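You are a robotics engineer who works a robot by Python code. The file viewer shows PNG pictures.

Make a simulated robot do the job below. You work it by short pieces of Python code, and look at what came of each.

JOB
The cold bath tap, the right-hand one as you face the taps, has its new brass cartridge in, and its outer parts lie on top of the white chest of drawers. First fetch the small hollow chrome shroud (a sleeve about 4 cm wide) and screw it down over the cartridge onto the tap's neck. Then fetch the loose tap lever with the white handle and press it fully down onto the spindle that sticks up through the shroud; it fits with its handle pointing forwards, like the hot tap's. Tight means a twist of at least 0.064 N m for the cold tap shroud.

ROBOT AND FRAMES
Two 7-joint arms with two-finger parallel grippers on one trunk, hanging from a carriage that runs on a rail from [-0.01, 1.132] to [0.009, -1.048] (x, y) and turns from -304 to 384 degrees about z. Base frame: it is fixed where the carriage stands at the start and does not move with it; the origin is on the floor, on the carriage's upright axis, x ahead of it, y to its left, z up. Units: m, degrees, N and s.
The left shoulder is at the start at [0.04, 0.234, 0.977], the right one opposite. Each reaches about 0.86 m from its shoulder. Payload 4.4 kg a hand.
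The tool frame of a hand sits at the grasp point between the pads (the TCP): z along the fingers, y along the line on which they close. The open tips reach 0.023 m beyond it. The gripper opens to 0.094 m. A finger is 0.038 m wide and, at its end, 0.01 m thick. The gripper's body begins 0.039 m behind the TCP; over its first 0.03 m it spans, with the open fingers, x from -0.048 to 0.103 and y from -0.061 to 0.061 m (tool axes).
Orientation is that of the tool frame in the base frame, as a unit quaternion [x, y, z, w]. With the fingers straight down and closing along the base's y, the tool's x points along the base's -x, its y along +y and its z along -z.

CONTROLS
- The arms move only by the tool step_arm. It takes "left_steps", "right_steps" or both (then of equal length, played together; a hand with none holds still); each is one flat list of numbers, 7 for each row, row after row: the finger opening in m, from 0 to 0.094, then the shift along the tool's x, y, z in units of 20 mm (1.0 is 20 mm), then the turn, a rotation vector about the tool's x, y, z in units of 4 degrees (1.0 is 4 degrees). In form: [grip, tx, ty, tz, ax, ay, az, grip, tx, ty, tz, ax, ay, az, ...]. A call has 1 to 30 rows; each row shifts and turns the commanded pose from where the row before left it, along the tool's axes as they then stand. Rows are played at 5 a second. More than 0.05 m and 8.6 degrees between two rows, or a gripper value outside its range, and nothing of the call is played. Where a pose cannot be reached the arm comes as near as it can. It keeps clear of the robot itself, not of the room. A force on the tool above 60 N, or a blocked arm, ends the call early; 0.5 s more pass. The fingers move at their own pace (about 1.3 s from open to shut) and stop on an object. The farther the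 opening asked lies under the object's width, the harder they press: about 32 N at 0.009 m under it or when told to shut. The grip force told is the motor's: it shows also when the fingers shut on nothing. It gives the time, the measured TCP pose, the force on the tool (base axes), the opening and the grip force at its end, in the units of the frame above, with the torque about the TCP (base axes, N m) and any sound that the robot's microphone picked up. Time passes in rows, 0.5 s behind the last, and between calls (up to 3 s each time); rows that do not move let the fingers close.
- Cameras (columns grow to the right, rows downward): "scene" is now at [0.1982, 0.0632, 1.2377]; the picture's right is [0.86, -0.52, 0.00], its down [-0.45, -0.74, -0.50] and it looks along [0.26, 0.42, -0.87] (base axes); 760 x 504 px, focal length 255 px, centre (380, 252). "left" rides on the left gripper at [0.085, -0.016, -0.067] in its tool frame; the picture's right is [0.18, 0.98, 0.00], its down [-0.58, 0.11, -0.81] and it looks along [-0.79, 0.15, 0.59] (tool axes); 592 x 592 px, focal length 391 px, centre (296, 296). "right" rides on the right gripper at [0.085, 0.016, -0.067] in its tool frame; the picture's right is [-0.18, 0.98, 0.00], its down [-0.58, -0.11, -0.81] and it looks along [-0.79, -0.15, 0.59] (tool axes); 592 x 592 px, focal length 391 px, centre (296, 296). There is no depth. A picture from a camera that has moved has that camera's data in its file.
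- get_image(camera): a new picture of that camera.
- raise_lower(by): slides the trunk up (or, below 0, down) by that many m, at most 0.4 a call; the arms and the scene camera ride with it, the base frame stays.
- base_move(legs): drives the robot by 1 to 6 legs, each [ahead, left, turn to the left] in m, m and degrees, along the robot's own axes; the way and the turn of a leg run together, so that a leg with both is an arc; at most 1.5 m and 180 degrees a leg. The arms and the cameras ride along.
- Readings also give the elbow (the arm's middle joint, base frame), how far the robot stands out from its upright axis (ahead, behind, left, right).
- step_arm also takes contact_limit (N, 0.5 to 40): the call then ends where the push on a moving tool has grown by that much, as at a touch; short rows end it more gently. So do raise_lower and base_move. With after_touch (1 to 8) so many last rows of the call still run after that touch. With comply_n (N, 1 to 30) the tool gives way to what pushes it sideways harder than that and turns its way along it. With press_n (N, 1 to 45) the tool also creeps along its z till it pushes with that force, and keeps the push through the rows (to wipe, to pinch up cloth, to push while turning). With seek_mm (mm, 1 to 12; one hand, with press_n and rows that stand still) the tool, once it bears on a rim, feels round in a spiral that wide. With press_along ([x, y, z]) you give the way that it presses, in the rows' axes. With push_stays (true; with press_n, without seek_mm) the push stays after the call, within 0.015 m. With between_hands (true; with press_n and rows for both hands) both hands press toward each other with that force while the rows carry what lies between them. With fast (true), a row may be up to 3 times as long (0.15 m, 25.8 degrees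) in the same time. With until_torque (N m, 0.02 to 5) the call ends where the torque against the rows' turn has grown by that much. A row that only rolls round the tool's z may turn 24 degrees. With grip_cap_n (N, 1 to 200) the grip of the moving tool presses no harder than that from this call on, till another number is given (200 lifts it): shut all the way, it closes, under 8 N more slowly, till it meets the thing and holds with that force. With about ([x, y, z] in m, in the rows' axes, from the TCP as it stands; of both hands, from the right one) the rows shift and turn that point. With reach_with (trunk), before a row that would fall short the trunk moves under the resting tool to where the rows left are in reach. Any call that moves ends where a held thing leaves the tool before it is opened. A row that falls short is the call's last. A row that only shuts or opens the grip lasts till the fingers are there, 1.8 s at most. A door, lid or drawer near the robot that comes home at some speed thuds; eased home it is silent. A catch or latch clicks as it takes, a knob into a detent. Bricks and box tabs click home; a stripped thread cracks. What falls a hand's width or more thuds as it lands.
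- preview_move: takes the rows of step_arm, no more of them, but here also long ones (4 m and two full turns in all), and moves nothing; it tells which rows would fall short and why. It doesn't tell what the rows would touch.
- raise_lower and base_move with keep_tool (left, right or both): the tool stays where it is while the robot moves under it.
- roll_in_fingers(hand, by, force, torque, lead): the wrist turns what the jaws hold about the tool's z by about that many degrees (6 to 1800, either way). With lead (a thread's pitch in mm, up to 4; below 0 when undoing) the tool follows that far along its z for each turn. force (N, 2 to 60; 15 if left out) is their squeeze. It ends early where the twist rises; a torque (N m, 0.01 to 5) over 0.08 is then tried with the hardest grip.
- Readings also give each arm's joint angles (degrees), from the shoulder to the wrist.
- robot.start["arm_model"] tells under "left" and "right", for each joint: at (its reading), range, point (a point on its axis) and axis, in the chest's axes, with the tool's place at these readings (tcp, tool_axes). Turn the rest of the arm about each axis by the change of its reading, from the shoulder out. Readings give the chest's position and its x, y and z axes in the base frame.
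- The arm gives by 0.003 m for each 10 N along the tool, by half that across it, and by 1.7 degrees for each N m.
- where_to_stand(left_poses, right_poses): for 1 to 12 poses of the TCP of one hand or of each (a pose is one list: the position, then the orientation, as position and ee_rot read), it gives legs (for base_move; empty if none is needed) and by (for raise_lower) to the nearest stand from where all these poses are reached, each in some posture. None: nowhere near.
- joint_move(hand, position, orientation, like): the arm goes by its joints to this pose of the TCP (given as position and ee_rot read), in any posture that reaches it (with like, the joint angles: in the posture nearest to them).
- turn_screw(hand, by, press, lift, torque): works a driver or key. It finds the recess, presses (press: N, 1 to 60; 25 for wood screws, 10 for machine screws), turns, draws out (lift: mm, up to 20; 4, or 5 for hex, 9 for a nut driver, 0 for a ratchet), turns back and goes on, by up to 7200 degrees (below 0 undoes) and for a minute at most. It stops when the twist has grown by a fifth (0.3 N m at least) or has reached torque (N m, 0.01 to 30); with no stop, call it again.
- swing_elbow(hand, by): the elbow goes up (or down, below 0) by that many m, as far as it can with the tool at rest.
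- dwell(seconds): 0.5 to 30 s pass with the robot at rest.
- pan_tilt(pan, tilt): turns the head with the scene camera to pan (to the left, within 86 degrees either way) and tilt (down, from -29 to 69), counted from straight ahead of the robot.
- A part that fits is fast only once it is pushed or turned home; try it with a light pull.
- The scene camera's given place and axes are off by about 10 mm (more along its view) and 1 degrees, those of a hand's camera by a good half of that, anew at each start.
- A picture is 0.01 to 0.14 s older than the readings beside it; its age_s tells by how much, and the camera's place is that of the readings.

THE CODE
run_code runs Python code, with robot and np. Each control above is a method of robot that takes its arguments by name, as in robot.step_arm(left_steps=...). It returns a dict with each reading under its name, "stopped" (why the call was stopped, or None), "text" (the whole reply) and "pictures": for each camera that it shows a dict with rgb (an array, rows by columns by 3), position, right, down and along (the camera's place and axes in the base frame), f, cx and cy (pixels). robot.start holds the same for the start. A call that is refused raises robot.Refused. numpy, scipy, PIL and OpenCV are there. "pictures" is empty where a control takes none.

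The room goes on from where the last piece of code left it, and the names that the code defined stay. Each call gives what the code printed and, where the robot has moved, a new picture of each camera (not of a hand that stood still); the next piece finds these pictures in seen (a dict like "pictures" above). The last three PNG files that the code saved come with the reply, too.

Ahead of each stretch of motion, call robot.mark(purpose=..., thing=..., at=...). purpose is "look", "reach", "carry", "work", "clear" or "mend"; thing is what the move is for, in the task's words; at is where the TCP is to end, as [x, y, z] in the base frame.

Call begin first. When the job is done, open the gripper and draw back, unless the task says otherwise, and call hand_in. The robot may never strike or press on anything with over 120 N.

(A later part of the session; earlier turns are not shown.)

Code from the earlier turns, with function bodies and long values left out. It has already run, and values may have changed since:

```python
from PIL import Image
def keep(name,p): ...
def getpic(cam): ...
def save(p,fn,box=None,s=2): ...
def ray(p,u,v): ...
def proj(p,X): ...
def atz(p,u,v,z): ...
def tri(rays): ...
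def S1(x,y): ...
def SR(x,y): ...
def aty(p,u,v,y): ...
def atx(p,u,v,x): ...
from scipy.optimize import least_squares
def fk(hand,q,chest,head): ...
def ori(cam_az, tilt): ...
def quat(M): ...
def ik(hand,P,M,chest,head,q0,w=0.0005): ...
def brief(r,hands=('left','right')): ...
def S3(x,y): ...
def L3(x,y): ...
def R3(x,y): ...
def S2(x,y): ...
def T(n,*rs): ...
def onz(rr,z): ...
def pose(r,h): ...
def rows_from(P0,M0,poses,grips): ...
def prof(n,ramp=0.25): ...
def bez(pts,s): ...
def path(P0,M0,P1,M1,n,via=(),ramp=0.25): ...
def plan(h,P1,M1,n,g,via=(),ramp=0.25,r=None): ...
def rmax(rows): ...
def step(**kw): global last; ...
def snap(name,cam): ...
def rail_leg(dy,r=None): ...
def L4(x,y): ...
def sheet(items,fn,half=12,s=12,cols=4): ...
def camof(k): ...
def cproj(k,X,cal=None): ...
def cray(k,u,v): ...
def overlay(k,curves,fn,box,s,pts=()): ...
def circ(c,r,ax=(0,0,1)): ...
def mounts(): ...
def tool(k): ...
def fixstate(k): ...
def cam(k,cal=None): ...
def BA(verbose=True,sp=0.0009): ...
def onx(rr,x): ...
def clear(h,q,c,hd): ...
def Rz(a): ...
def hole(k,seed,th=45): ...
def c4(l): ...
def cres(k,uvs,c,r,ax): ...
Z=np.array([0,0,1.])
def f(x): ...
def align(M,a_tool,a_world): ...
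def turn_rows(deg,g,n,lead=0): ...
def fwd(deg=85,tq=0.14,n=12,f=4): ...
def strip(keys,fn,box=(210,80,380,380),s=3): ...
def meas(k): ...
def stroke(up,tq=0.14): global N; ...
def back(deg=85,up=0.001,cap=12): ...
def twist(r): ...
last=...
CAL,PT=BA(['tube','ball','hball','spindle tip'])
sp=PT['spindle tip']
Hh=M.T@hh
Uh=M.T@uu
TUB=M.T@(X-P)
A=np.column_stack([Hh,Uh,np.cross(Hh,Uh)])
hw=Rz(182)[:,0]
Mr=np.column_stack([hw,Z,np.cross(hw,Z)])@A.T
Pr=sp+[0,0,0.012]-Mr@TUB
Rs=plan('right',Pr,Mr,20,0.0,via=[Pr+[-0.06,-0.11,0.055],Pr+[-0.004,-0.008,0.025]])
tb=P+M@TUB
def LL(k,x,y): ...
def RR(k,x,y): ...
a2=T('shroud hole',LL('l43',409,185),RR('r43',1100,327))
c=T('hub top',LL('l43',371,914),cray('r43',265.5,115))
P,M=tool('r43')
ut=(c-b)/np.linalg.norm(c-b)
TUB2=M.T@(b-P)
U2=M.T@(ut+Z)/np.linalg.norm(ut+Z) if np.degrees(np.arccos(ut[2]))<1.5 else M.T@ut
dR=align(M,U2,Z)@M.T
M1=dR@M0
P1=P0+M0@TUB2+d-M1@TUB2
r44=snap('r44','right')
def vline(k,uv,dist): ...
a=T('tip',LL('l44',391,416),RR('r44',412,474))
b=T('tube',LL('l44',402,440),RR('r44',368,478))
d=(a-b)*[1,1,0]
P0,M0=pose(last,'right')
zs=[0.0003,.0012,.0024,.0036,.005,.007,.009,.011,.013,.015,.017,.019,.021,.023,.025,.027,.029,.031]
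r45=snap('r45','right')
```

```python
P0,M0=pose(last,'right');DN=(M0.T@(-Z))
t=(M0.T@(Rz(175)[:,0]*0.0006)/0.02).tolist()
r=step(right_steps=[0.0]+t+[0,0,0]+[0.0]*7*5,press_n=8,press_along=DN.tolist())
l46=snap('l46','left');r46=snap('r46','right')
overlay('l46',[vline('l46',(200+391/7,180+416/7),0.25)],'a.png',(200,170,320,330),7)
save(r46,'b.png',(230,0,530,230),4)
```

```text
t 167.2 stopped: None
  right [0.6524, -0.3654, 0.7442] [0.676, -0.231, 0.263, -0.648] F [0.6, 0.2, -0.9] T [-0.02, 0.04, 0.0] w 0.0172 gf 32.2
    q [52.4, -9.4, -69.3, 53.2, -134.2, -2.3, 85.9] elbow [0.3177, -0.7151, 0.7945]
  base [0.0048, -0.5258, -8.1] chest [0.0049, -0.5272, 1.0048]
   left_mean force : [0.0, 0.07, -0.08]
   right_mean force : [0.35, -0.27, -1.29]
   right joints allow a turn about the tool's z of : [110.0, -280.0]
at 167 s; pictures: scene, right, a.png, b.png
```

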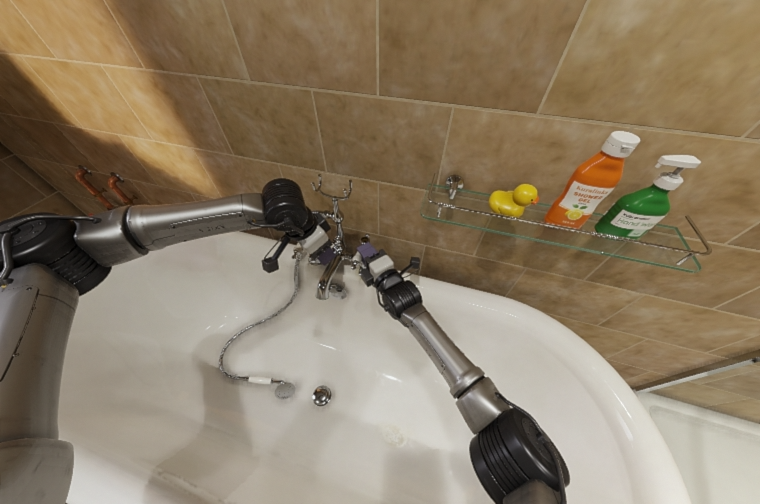

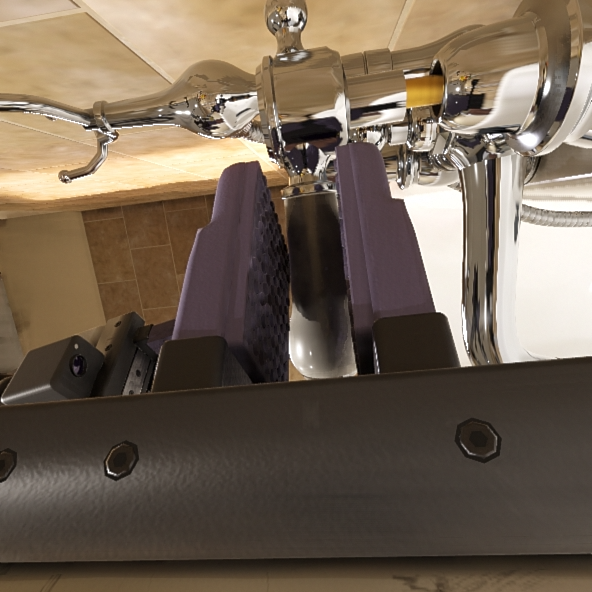

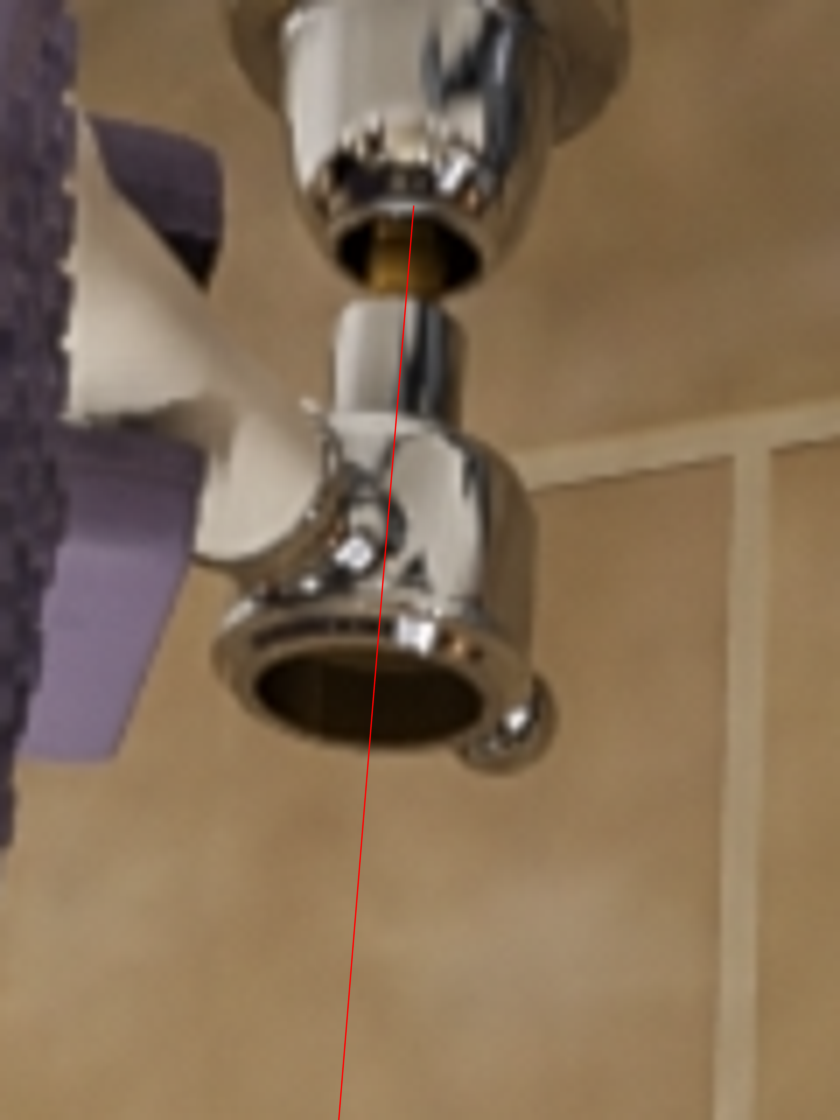

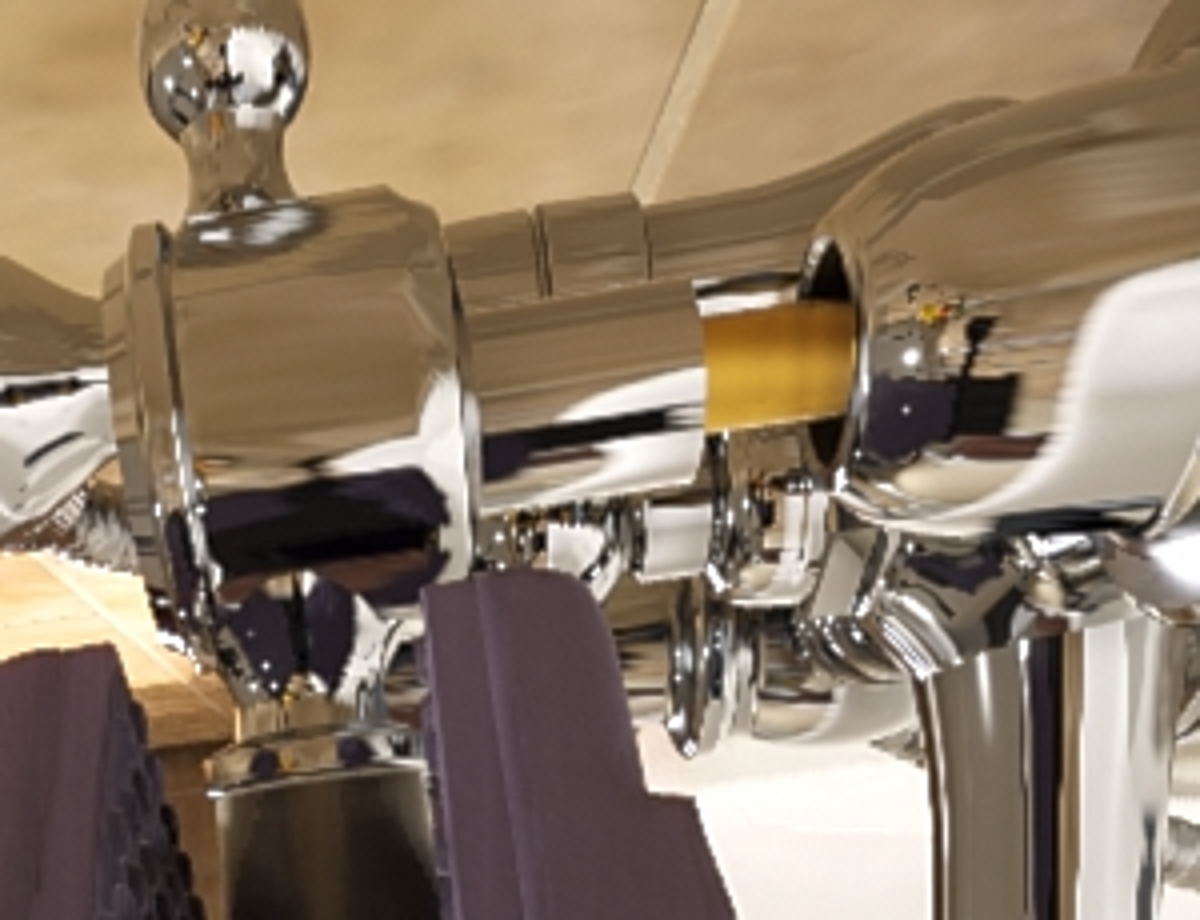

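```python
P0,M0=pose(last,'right');DN=(M0.T@(-Z))
t=(M0.T@np.array([0.0004,0.0001,0])/0.02).tolist()
r=step(right_steps=[0.0]+t+[0,0,0]+[0.0]*7*8,press_n=9,press_along=DN.tolist())
print(r['text'][-400:])
l47=snap('l47','left');r47=snap('r47','right')
overlay('l47',[vline('l47',(200+391/7,180+416/7),0.25)],'a.png',(200,150,320,310),7)
save(r47,'b.png',(230,0,530,230),4)
```

```text
t 169.2 stopped: None
  right [0.6519, -0.3638, 0.7354] [0.676, -0.232, 0.262, -0.648] F [-1.7, -2.8, 7.2] T [0.0, 0.13, 0.02] w 0.0172 gf 32.0
    q [53.0, -9.6, -71.8, 51.2, -132.9, -4.7, 86.9] elbow [0.3192, -0.7158, 0.7928]
  base [0.0048, -0.5258, -8.1] chest [0.0052, -0.5274, 1.0048]
   left_mean force : [0.03, 0.19, 0.18]
   right_mean force : [-1.56, -1.57, 5.59]
   right joints allow a turn about the tool's z of : [100.0, -280.0]
   heard : snap
ow: [0.3192, -0.7158, 0.7928]
right joints allow a turn about the tool's z of: [100.0, -280.0]
trunk travel left (down, up): [-0.302, 0.468]
robot x, y, heading: [0.0048, -0.5258, -8.1]
stands out: [0.675, 0.094, 0.622, 0.301]
chest position: [0.0052, -0.5274, 1.0048]
chest axes: [[0.9904, -0.1379, 0.0002], [0.1379, 0.9904, -0.0002], [-0.0002, 0.0002, 1.0]]
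head pan, tilt: [24.9, 50.1]
heard: snap
at 169 s; pictures: scene, right, a.png, b.png
```

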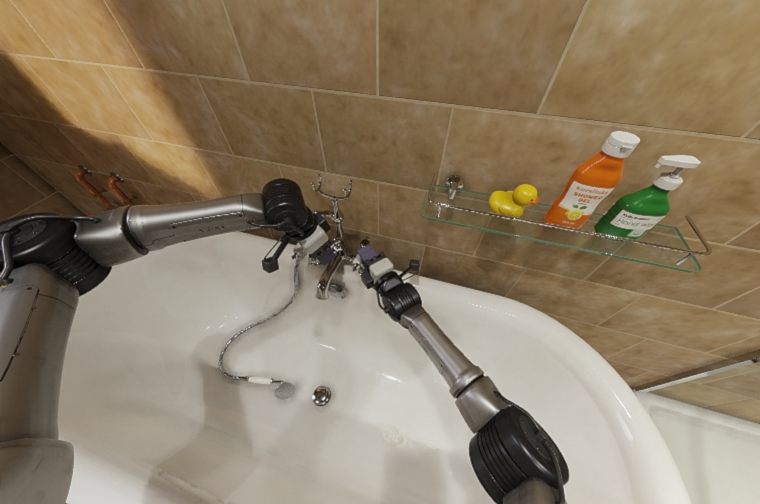

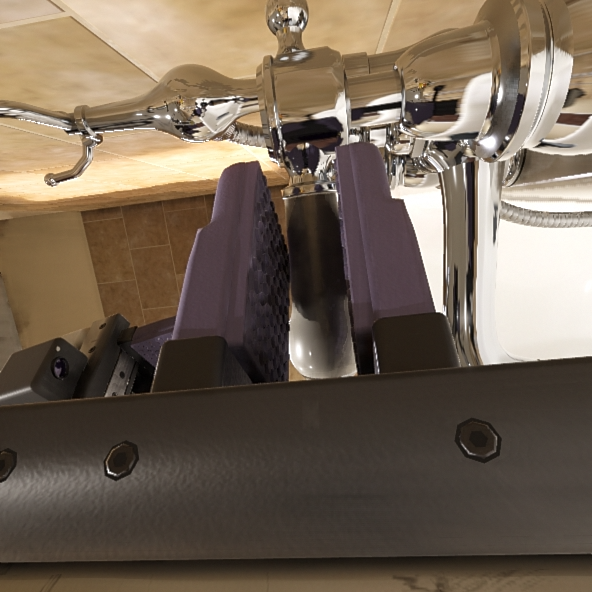

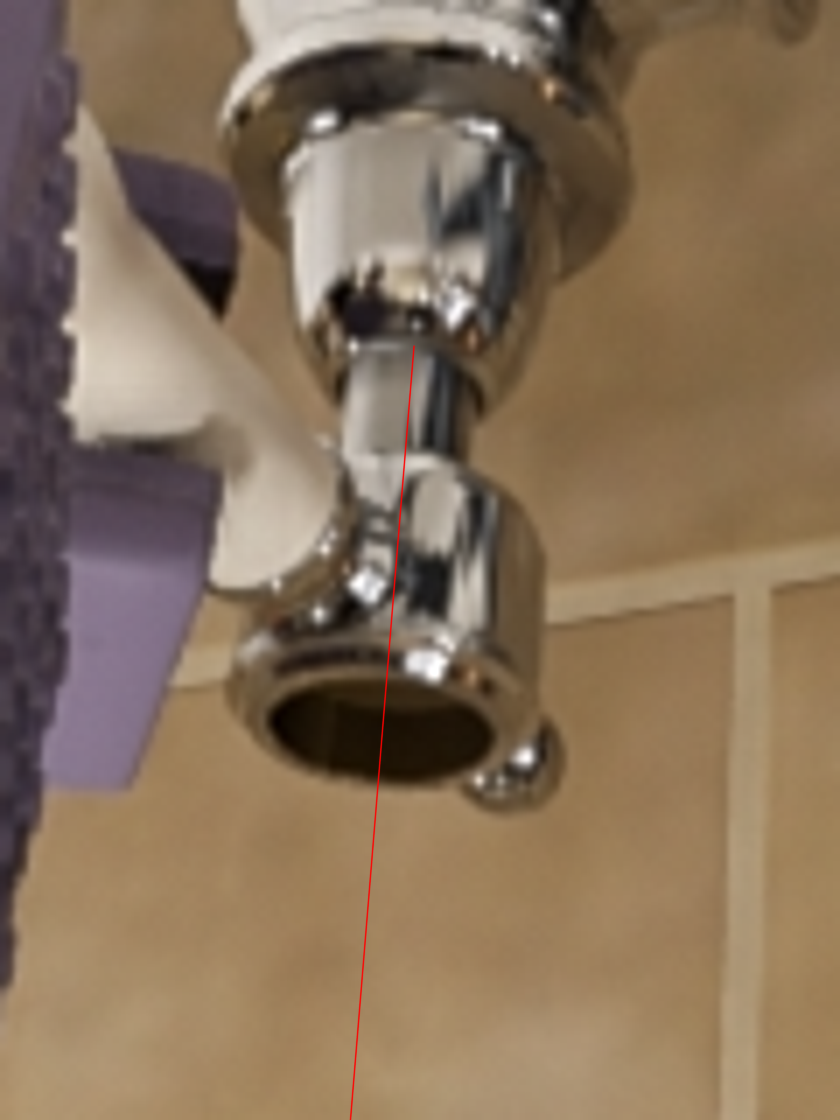

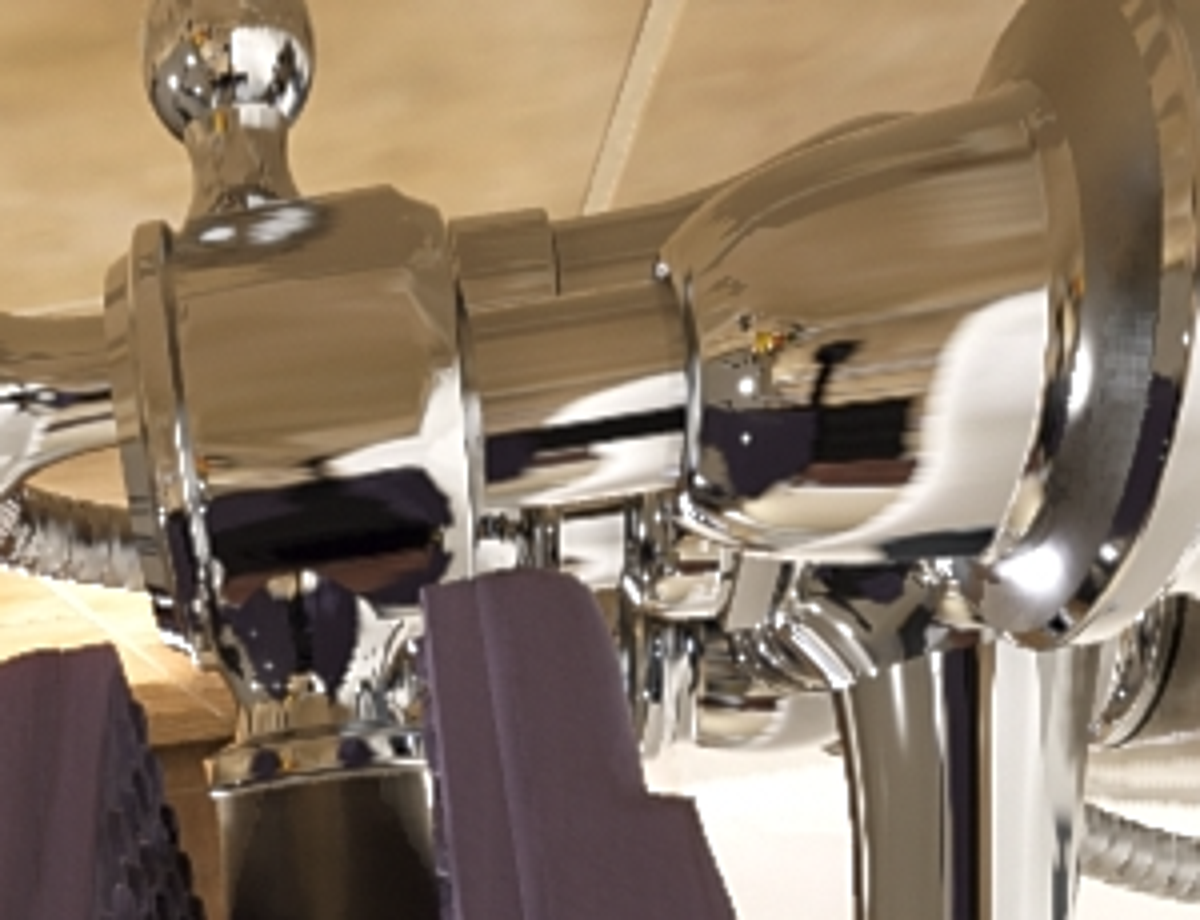

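```python
P0,M0=pose(last,'right');DN=(M0.T@(-Z))
r=step(right_steps=[0.0]*7*5,press_n=16,press_along=DN.tolist())
l48=snap('l48','left');r48=snap('r48','right')
r=step(right_steps=([0.0]+(-DN*0.0005/0.02).tolist()+[0,0,0])*int(max(2,round((r['right_force'][2]+1.3)*0.15/0.5)))+[0.0]*14)
for i in range(4):
    if last['right_mean force'][2]<-3.0: break
    r=step(right_steps=[0.0]+(-DN*0.0004/0.02).tolist()+[0,0,0]+[0.0]*14)
l49=snap('l49','left');r49=snap('r49','right')
strip(['l47','l48','l49'],'a.png',(220,150,300,280),6)
strip(['r47','r48','r49'],'b.png',(330,20,450,180),4)
```

```text
t 170.3 stopped: None
  right [0.6519, -0.3637, 0.7352] [0.673, -0.231, 0.261, -0.652] F [-4.2, -3.5, 14.0] T [0.1, 0.21, 0.01] w 0.0172 gf 32.0
    q [53.1, -9.6, -72.4, 50.9, -132.6, -5.5, 87.2] elbow [0.3193, -0.7144, 0.7923]
  base [0.0048, -0.5258, -8.1] chest [0.0054, -0.5276, 1.0049]
   left_mean force : [-0.07, -0.18, -0.05]
   right_mean force : [-4.17, -3.33, 13.85]
   right joints allow a turn about the tool's z of : [100.0, -280.0]
t 171.8 stopped: None
  right [0.6519, -0.3637, 0.7352] [0.674, -0.232, 0.262, -0.651] F [-1.6, -2.1, 7.6] T [0.15, 0.05, 0.05] w 0.0172 gf 31.6
    q [53.1, -9.6, -72.3, 50.9, -132.3, -5.4, 86.9] elbow [0.3242, -0.7168, 0.7948]
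  base [0.0048, -0.5258, -8.1] chest [0.0053, -0.5274, 1.0048]
   left_mean force : [-0.09, -0.08, -0.22]
   right_mean force : [-2.13, -1.96, 7.47]
   right joints allow a turn about the tool's z of : [100.0, -280.0]
t 172.5 stopped: None
  right [0.6519, -0.3637, 0.7352] [0.674, -0.232, 0.262, -0.651] F [-1.7, -2.0, 7.9] T [0.18, 0.08, 0.06] w 0.0172 gf 31.7
    q [53.1, -9.6, -72.3, 50.9, -132.3, -5.4, 86.9] elbow [0.3242, -0.7168, 0.7948]
  base [0.0048, -0.5258, -8.1] chest [0.0052, -0.5274, 1.0048]
   left_mean force : [0.72, 0.08, -0.07]
   right_mean force : [-2.32, -2.13, 8.05]
   right joints allow a turn about the tool's z of : [100.0, -280.0]
t 173.2 stopped: None
  right [0.6519, -0.3637, 0.7353] [0.674, -0.232, 0.262, -0.651] F [-0.7, -0.9, 5.7] T [0.19, 0.0, 0.06] w 0.0172 gf 32.5
    q [53.1, -9.6, -72.3, 50.9, -132.3, -5.4, 86.8] elbow [0.3242, -0.7168, 0.7948]
  base [0.0048, -0.5258, -8.1] chest [0.0052, -0.5273, 1.0048]
   left_mean force : [0.29, -0.26, 0.02]
   right_mean force : [-0.52, -1.73, 5.24]
   right joints allow a turn about the tool's z of : [100.0, -280.0]
t 173.9 stopped: None
  right [0.6519, -0.3637, 0.7353] [0.674, -0.232, 0.262, -0.651] F [0.1, -1.9, 5.8] T [0.16, 0.09, 0.09] w 0.0172 gf 31.8
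    q [53.1, -9.6, -72.3, 50.9, -132.3, -5.4, 86.8] elbow [0.3242, -0.7168, 0.7948]
  base [0.0048, -0.5258, -8.1] chest [0.0052, -0.5274, 1.0048]
   left_mean force : [0.19, 0.09, 0.1]
   right_mean force : [-1.43, -1.12, 5.4]
   right joints allow a turn about the tool's z of : [100.0, -280.0]
t 174.6 stopped: None
  right [0.652, -0.3636, 0.7353] [0.674, -0.233, 0.261, -0.65] F [-0.1, -1.5, 3.0] T [0.19, 0.07, 0.1] w 0.0172 gf 31.7
    q [53.1, -9.6, -72.2, 50.9, -132.3, -5.3, 86.8] elbow [0.3242, -0.7168, 0.7948]
  base [0.0048, -0.5258, -8.1] chest [0.0052, -0.5273, 1.0048]
   left_mean force : [-0.11, -0.1, -0.01]
   right_mean force : [-0.17, -0.72, 3.25]
   right joints allow a turn about the tool's z of : [100.0, -280.0]
at 175 s; pictures: scene, a.png, b.png
```

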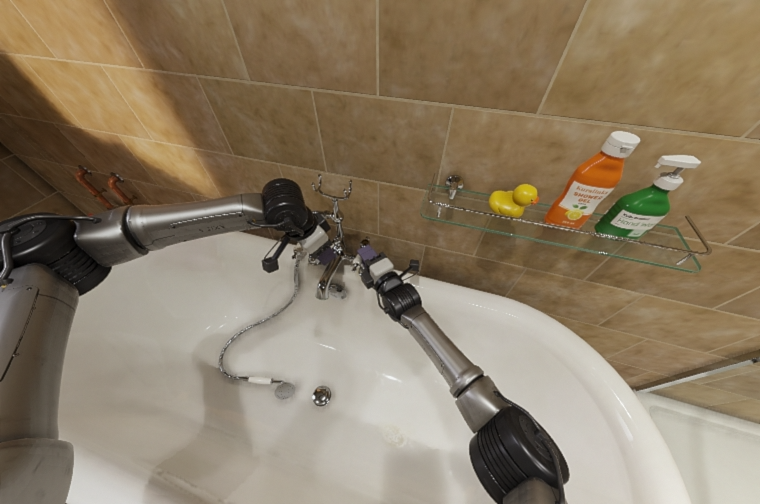

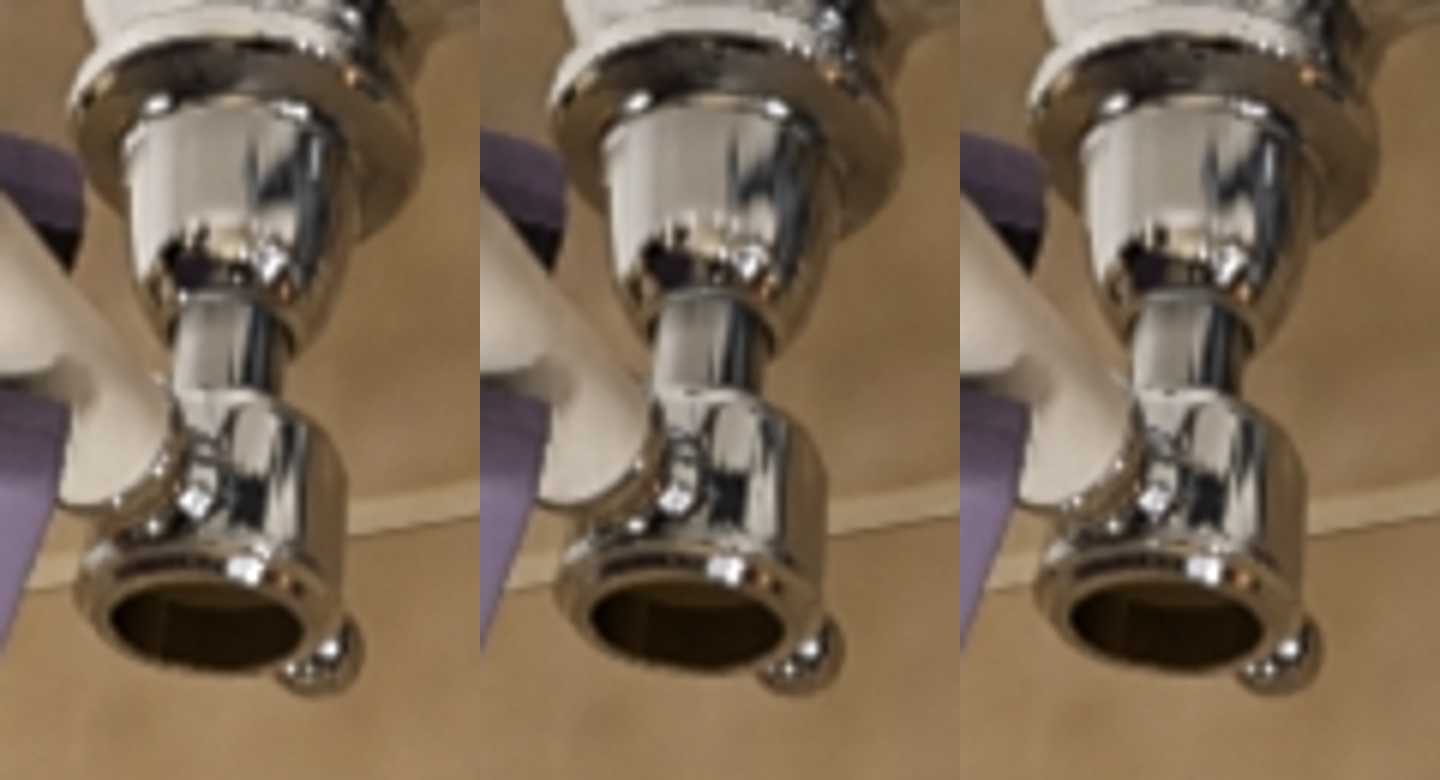

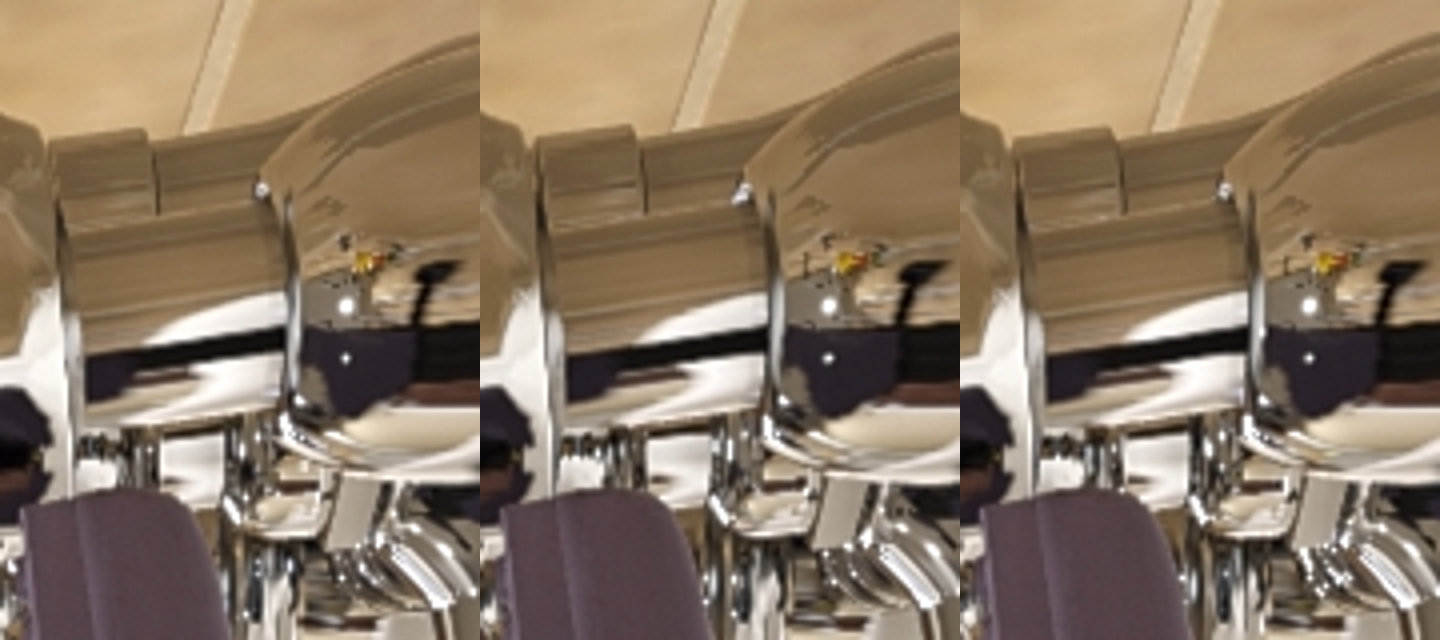

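```python
r=step(right_steps=([0.0]+(-DN*0.0008/0.02).tolist()+[0,0,0])*3+[0.0]*14)
l50=snap('l50','left');r50=snap('r50','right')
strip(['l48','l50'],'a.png',(220,150,300,280),6)
strip(['r48','r50'],'b.png',(330,20,450,180),4)
```

```text
t 175.7 stopped: None
  right [0.652, -0.3636, 0.7354] [0.674, -0.233, 0.261, -0.65] F [0.7, 0.1, 2.3] T [0.25, 0.04, 0.08] w 0.0172 gf 32.6
    q [53.1, -9.6, -72.2, 51.0, -132.2, -5.2, 86.7] elbow [0.3242, -0.7168, 0.7948]
  base [0.0048, -0.5258, -8.1] chest [0.0052, -0.5272, 1.0048]
   left_mean force : [0.04, -0.11, 0.22]
   right_mean force : [0.59, -1.04, 1.61]
   right joints allow a turn about the tool's z of : [110.0, -280.0]
at 176 s; pictures: scene, a.png, b.png
```

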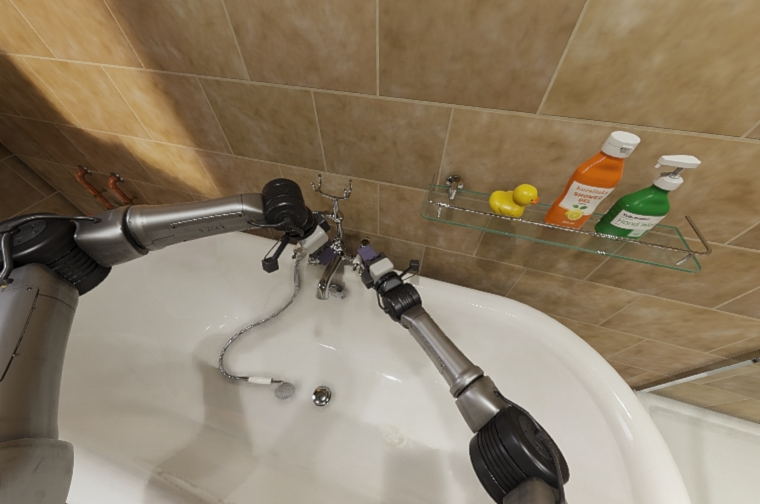

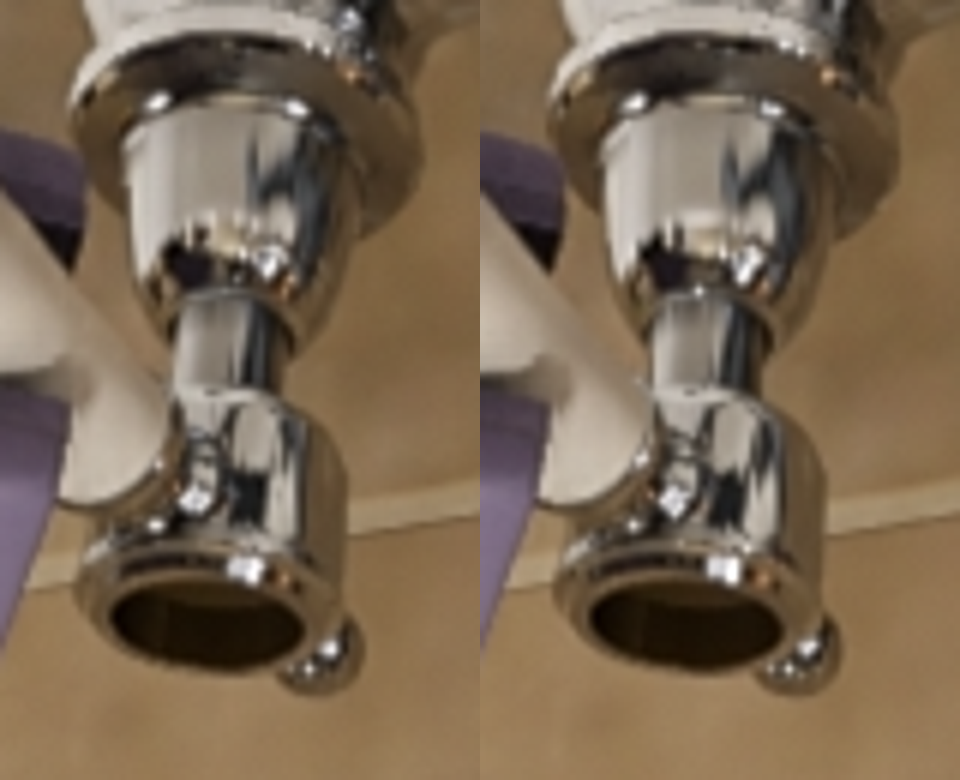

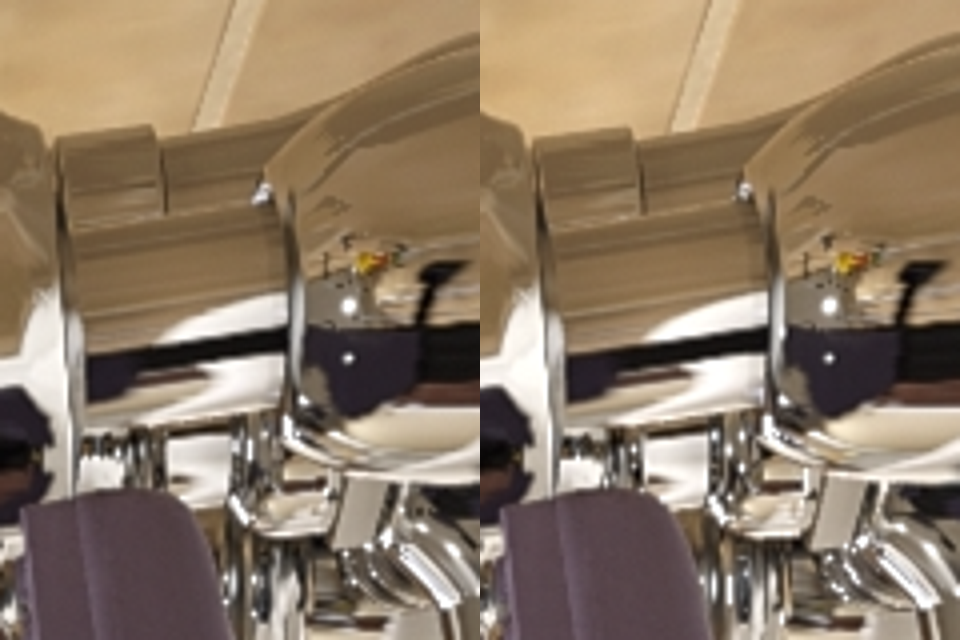

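```python
r=step(right_steps=[0.0]*7*6,press_n=4,press_along=(-DN).tolist())
l51=snap('l51','left');r51=snap('r51','right')
strip(['l48','l51'],'a.png',(220,150,300,280),6)
strip(['r48','r51'],'b.png',(330,20,450,180),4)
```

```text
t 177.1 stopped: None
  right [0.652, -0.3637, 0.7357] [0.678, -0.233, 0.262, -0.646] F [2.1, 1.7, -4.9] T [-0.05, 0.11, -0.05] w 0.0172 gf 32.2
    q [52.9, -9.6, -71.4, 51.3, -132.2, -4.1, 85.7] elbow [0.316, -0.715, 0.7938]
  base [0.0048, -0.5258, -8.1] chest [0.0048, -0.5272, 1.0049]
   left_mean force : [0.3, -0.04, -0.12]
   right_mean force : [2.39, 1.3, -5.62]
   right joints allow a turn about the tool's z of : [110.0, -280.0]
at 177 s; pictures: scene, a.png, b.png
```

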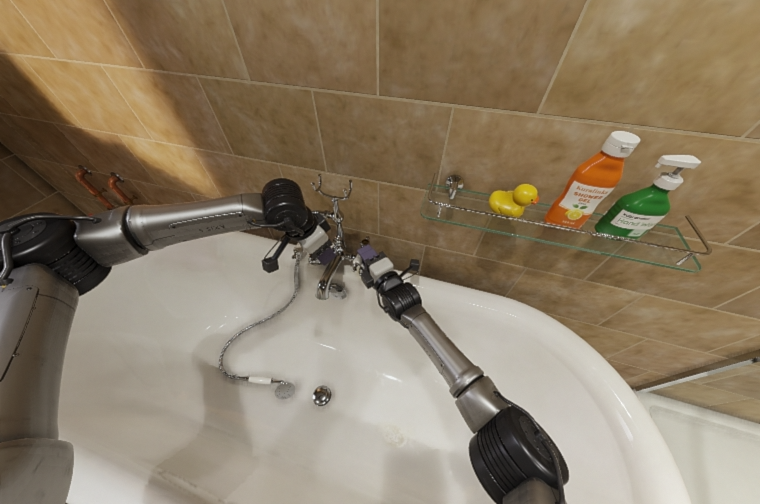

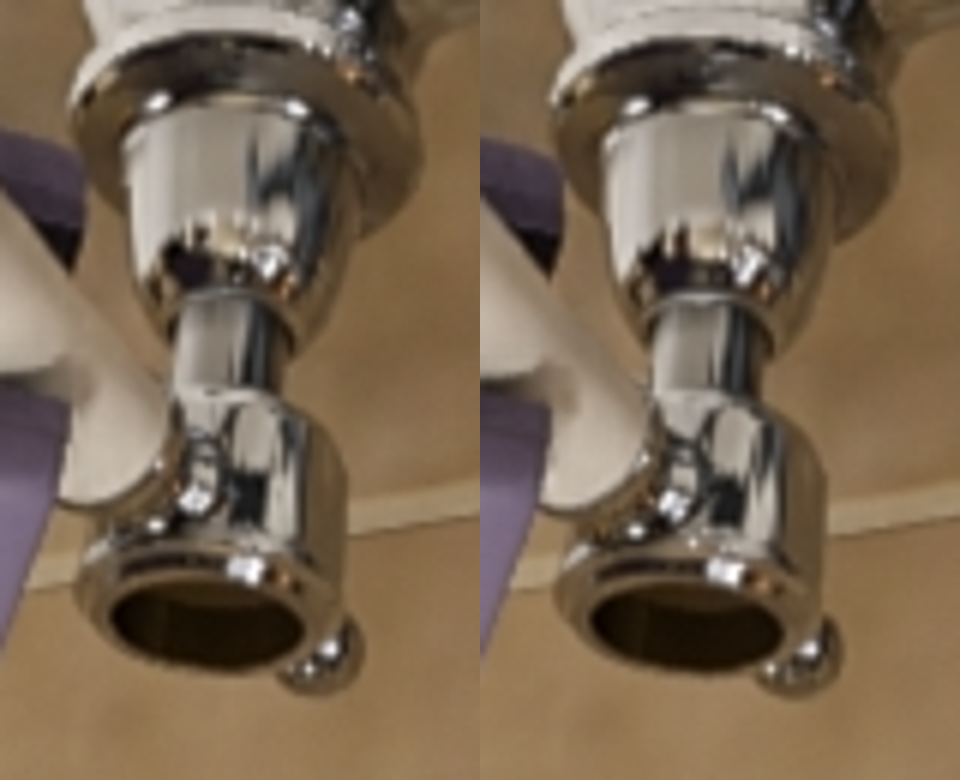

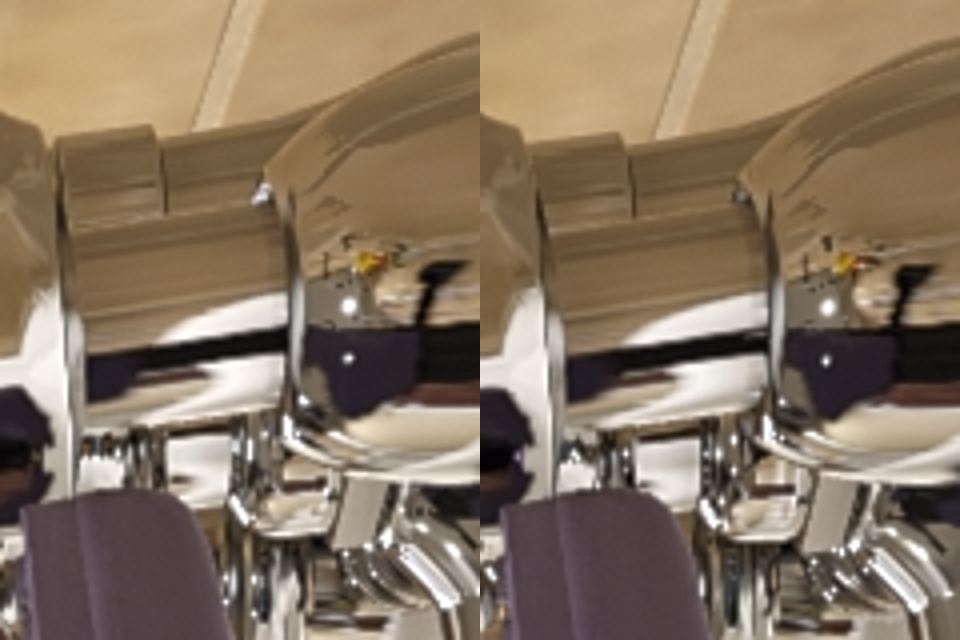

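```python
P0,M0=pose(last,'right');tR=np.array([0.50,-0.56,0.86])
robot.mark(purpose="clear",thing="tap lever with the white handle",at=tR.tolist())
Rs=[0.045]+(DN*0.001/0.02).tolist()+[0,0,0]+[0.045,0,0,0,0,0,0]*3+plan('right',tR,None,16,0.045,via=[P0+[-0.035,-0.06,0],P0+[-0.07,-0.12,0.0]],ramp=0.35)
PL,ML=pose(last,'left')
Ls=[0.045,0,0,0,0,0,0]*4+plan('left',[0.50,-0.25,0.92],Rz(22)@ML,16,0.07,ramp=0.35)
print(rmax(Rs),rmax(Ls));pv=robot.preview_move(left_steps=Ls,right_steps=Rs)['text'];print(pv);assert 'every row' in pv
r=step(left_steps=Ls,right_steps=Rs)
l52=snap('l52','left');r52=snap('r52','right');s52=snap('s52','scene')
im=Image.fromarray(l52['rgb']).crop((40,0,560,330)).resize((1300,825),Image.BICUBIC).rotate(180);im.save('a.png')
save(s52,'b.png',(280,200,400,310),9)
```

```text
(np.float64(0.0295), np.float64(0.0)) (np.float64(0.0119), np.float64(1.92))
every row is in reach
t 181.5 stopped: None
  left [0.5002, -0.2495, 0.9217] [0.087, 0.987, -0.004, 0.134] F [-0.3, 0.1, 0.5] T [0.02, -0.02, 0.0] w 0.0704 gf 0.1
    q [97.9, 71.2, -86.2, 122.9, -94.1, 88.7, -130.4] elbow [0.2707, 0.0216, 1.0268]
  right [0.4984, -0.5614, 0.8577] [0.679, -0.232, 0.262, -0.645] F [0.2, 0.1, 0.7] T [0.0, -0.03, -0.02] w 0.0452 gf 0.0
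    q [30.5, 19.5, -43.0, 118.4, -143.2, 34.6, 90.8] elbow [0.1965, -0.8927, 0.703]
  base [0.0047, -0.5258, -8.1] chest [0.0048, -0.5272, 1.0046]
   left joints allow a turn about the tool's z of : [40.0, -300.0]
   right joints allow a turn about the tool's z of : [110.0, -290.0]
at 182 s; pictures: scene, right, left, a.png, b.png
```

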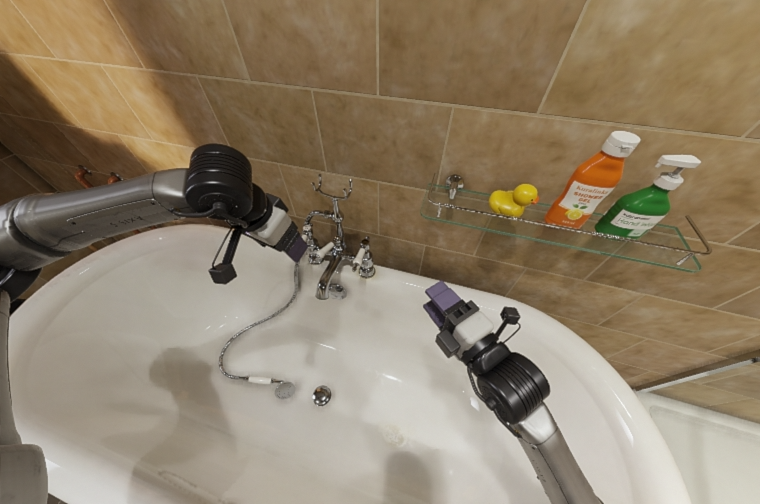

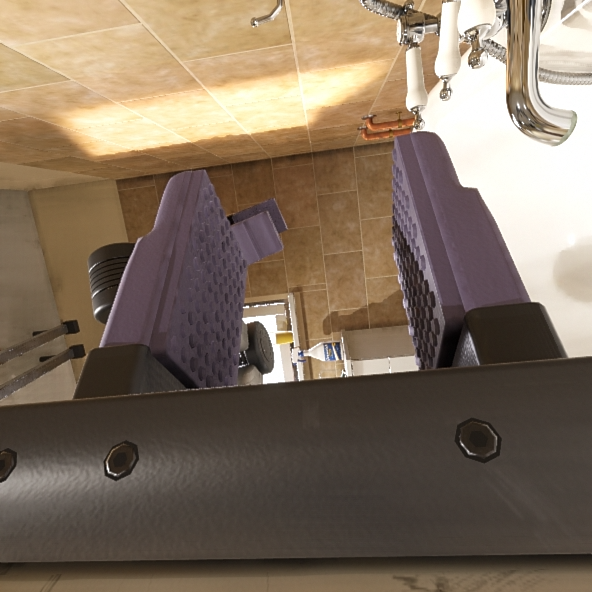

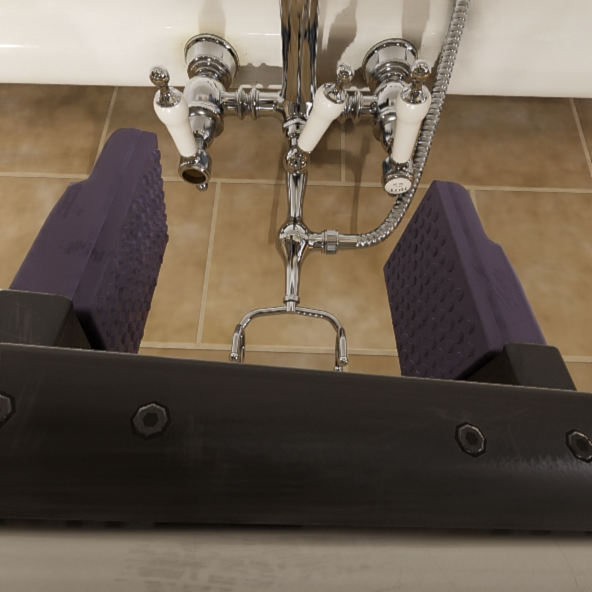

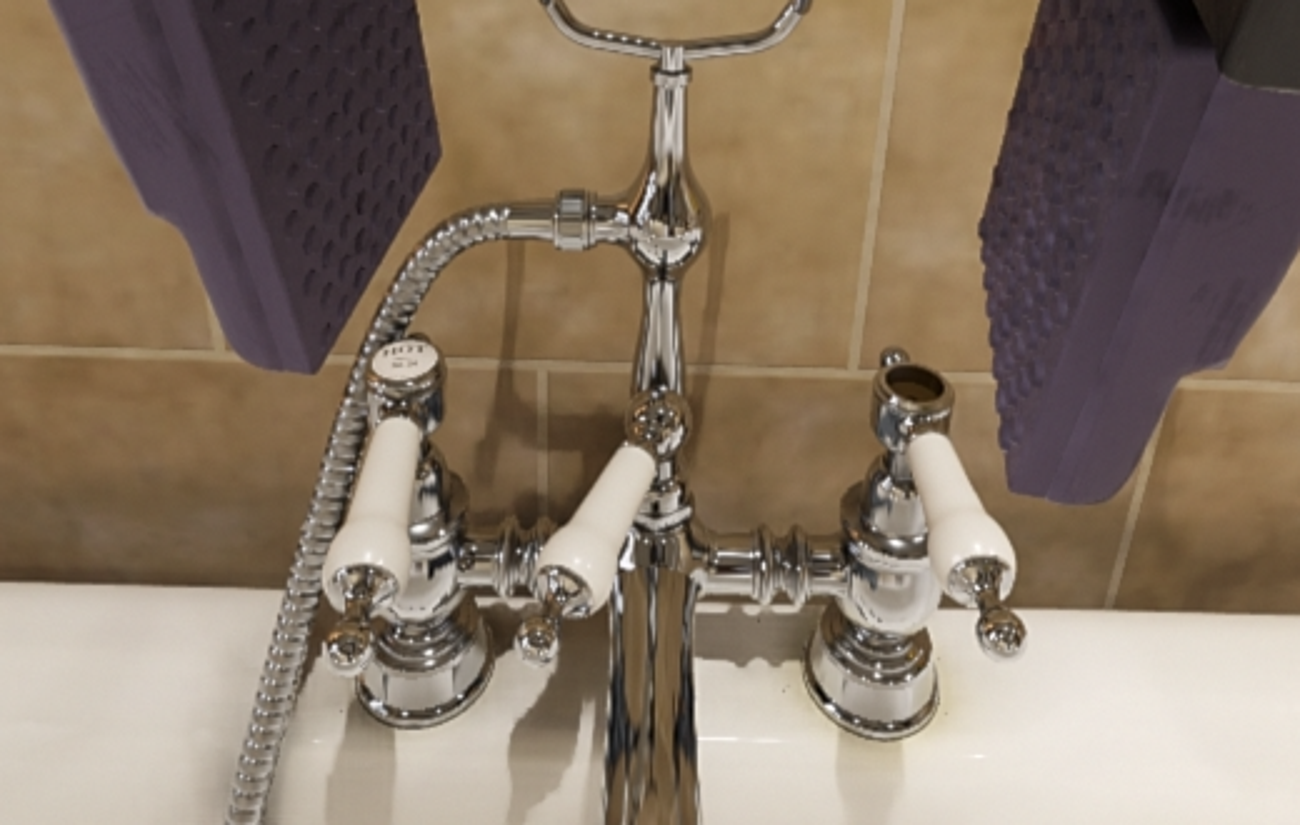

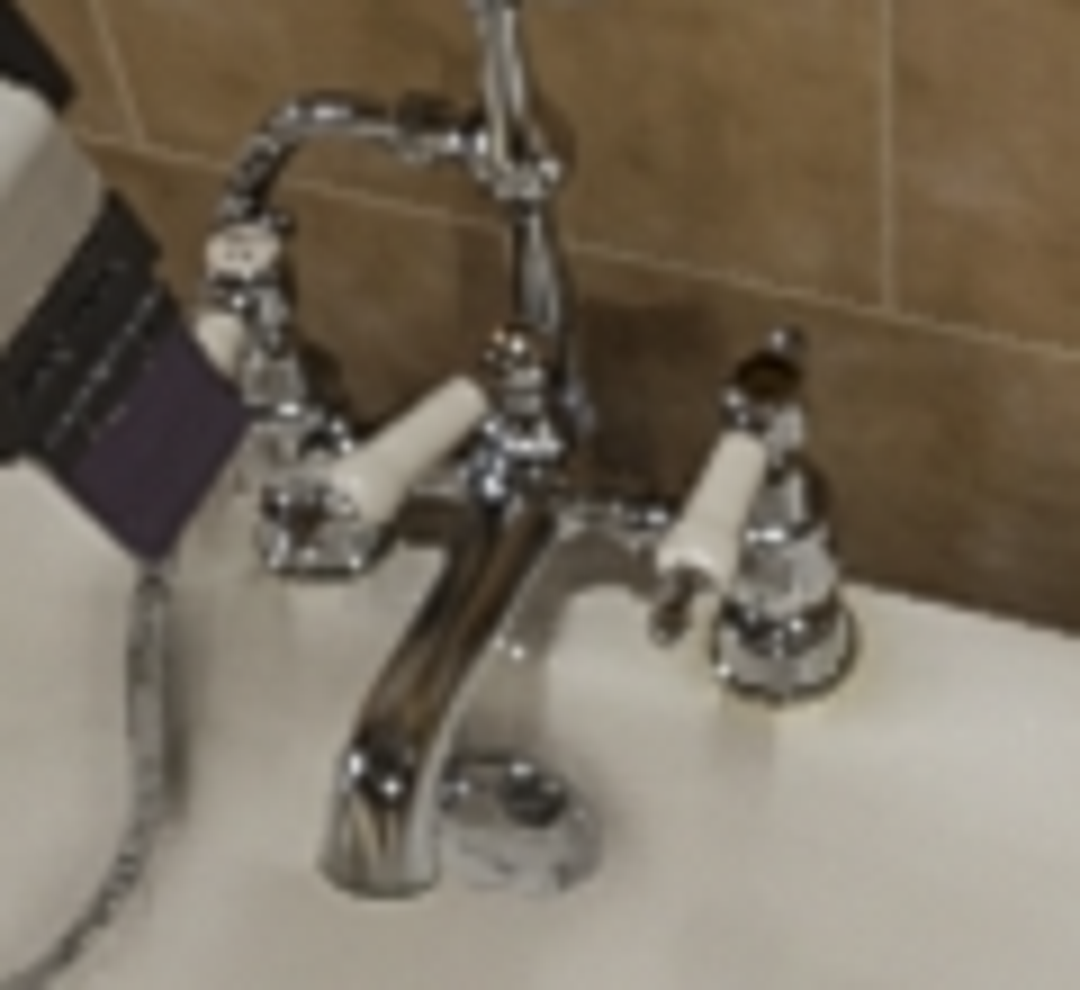

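```python
def onplane(k,uv,xy):
    o,d=cray(k,*uv);t=(np.array(xy)-o[:2])@d[:2]/(d[:2]@d[:2]);return o+d*t
ct=onplane('l52',(193.5,176.3),sp[:2]);ht=onplane('l52',(398,186.3),PT['hot cap'][:2]);print('cold hub top',ct,'hot cap top',ht)
for n,uv,c in(('cold',(159.3,76.5),ct),('hot',(420,70.5),ht)):
    o,d=cray('l52',*uv)
    s=least_squares(lambda t:np.linalg.norm((o+d*t[0]-c)[:2])-0.093,[0.28]);X=o+d*s.x[0]
    print(n,'handle end',X,'azimuth',np.degrees(np.arctan2(*(X-c)[1::-1]))%360)
```

```text
cold hub top [ 0.6946 -0.342   0.7427] hot cap top [ 0.692  -0.1619  0.748 ]
cold handle end [ 0.6016 -0.3443  0.734 ] azimuth 181.41818575219548
hot handle end [ 0.5992 -0.1691  0.7234] azimuth 184.43243919762125
at 182 s; pictures: none, as the robot has not moved
```

```python
T('hot ball',cray('l52',420,70.5),cray('r52',418,125),cray('r17',452,139))
T('cold ball',cray('l52',159.3,76.5),cray('s52',280+668/9,200+622/9))
T('cold top',cray('l52',193.5,176.3),cray('s52',280+768/9,200+374/9))
hc=np.array([0.6923,-0.1625,0])
save(r52,'b.png',(370,0,490,140),7)
overlay('r43',[circ(hc+Z*z,r) for z,r in((0.7427,0.012),(0.7205,0.012),(0.7065,0.008),(0.6768,0.019))]+[[hc+Z*0.7335,hc+Z*0.7335+Rz(185)[:,0]*0.093]],'a.png',(380,70,540,320),5)
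cc=np.array([sp[0],sp[1],0])
overlay('l52',[circ(c+Z*z,r) for c in(cc,hc) for z,r in((0.7427,0.012),(0.7205,0.012),(0.681,0.02))],'c.png',(140,50,450,210),5)
```

```text
hot ball [ 0.5912 -0.1726  0.7349] [0.0009 0.0012 0.0021]
cold ball [ 0.6035 -0.3449  0.7328] [0.0007 0.0007]
cold top [ 0.6975 -0.3428  0.7409] [0.0004 0.0004]
at 182 s; pictures: b.png, a.png, c.png
```

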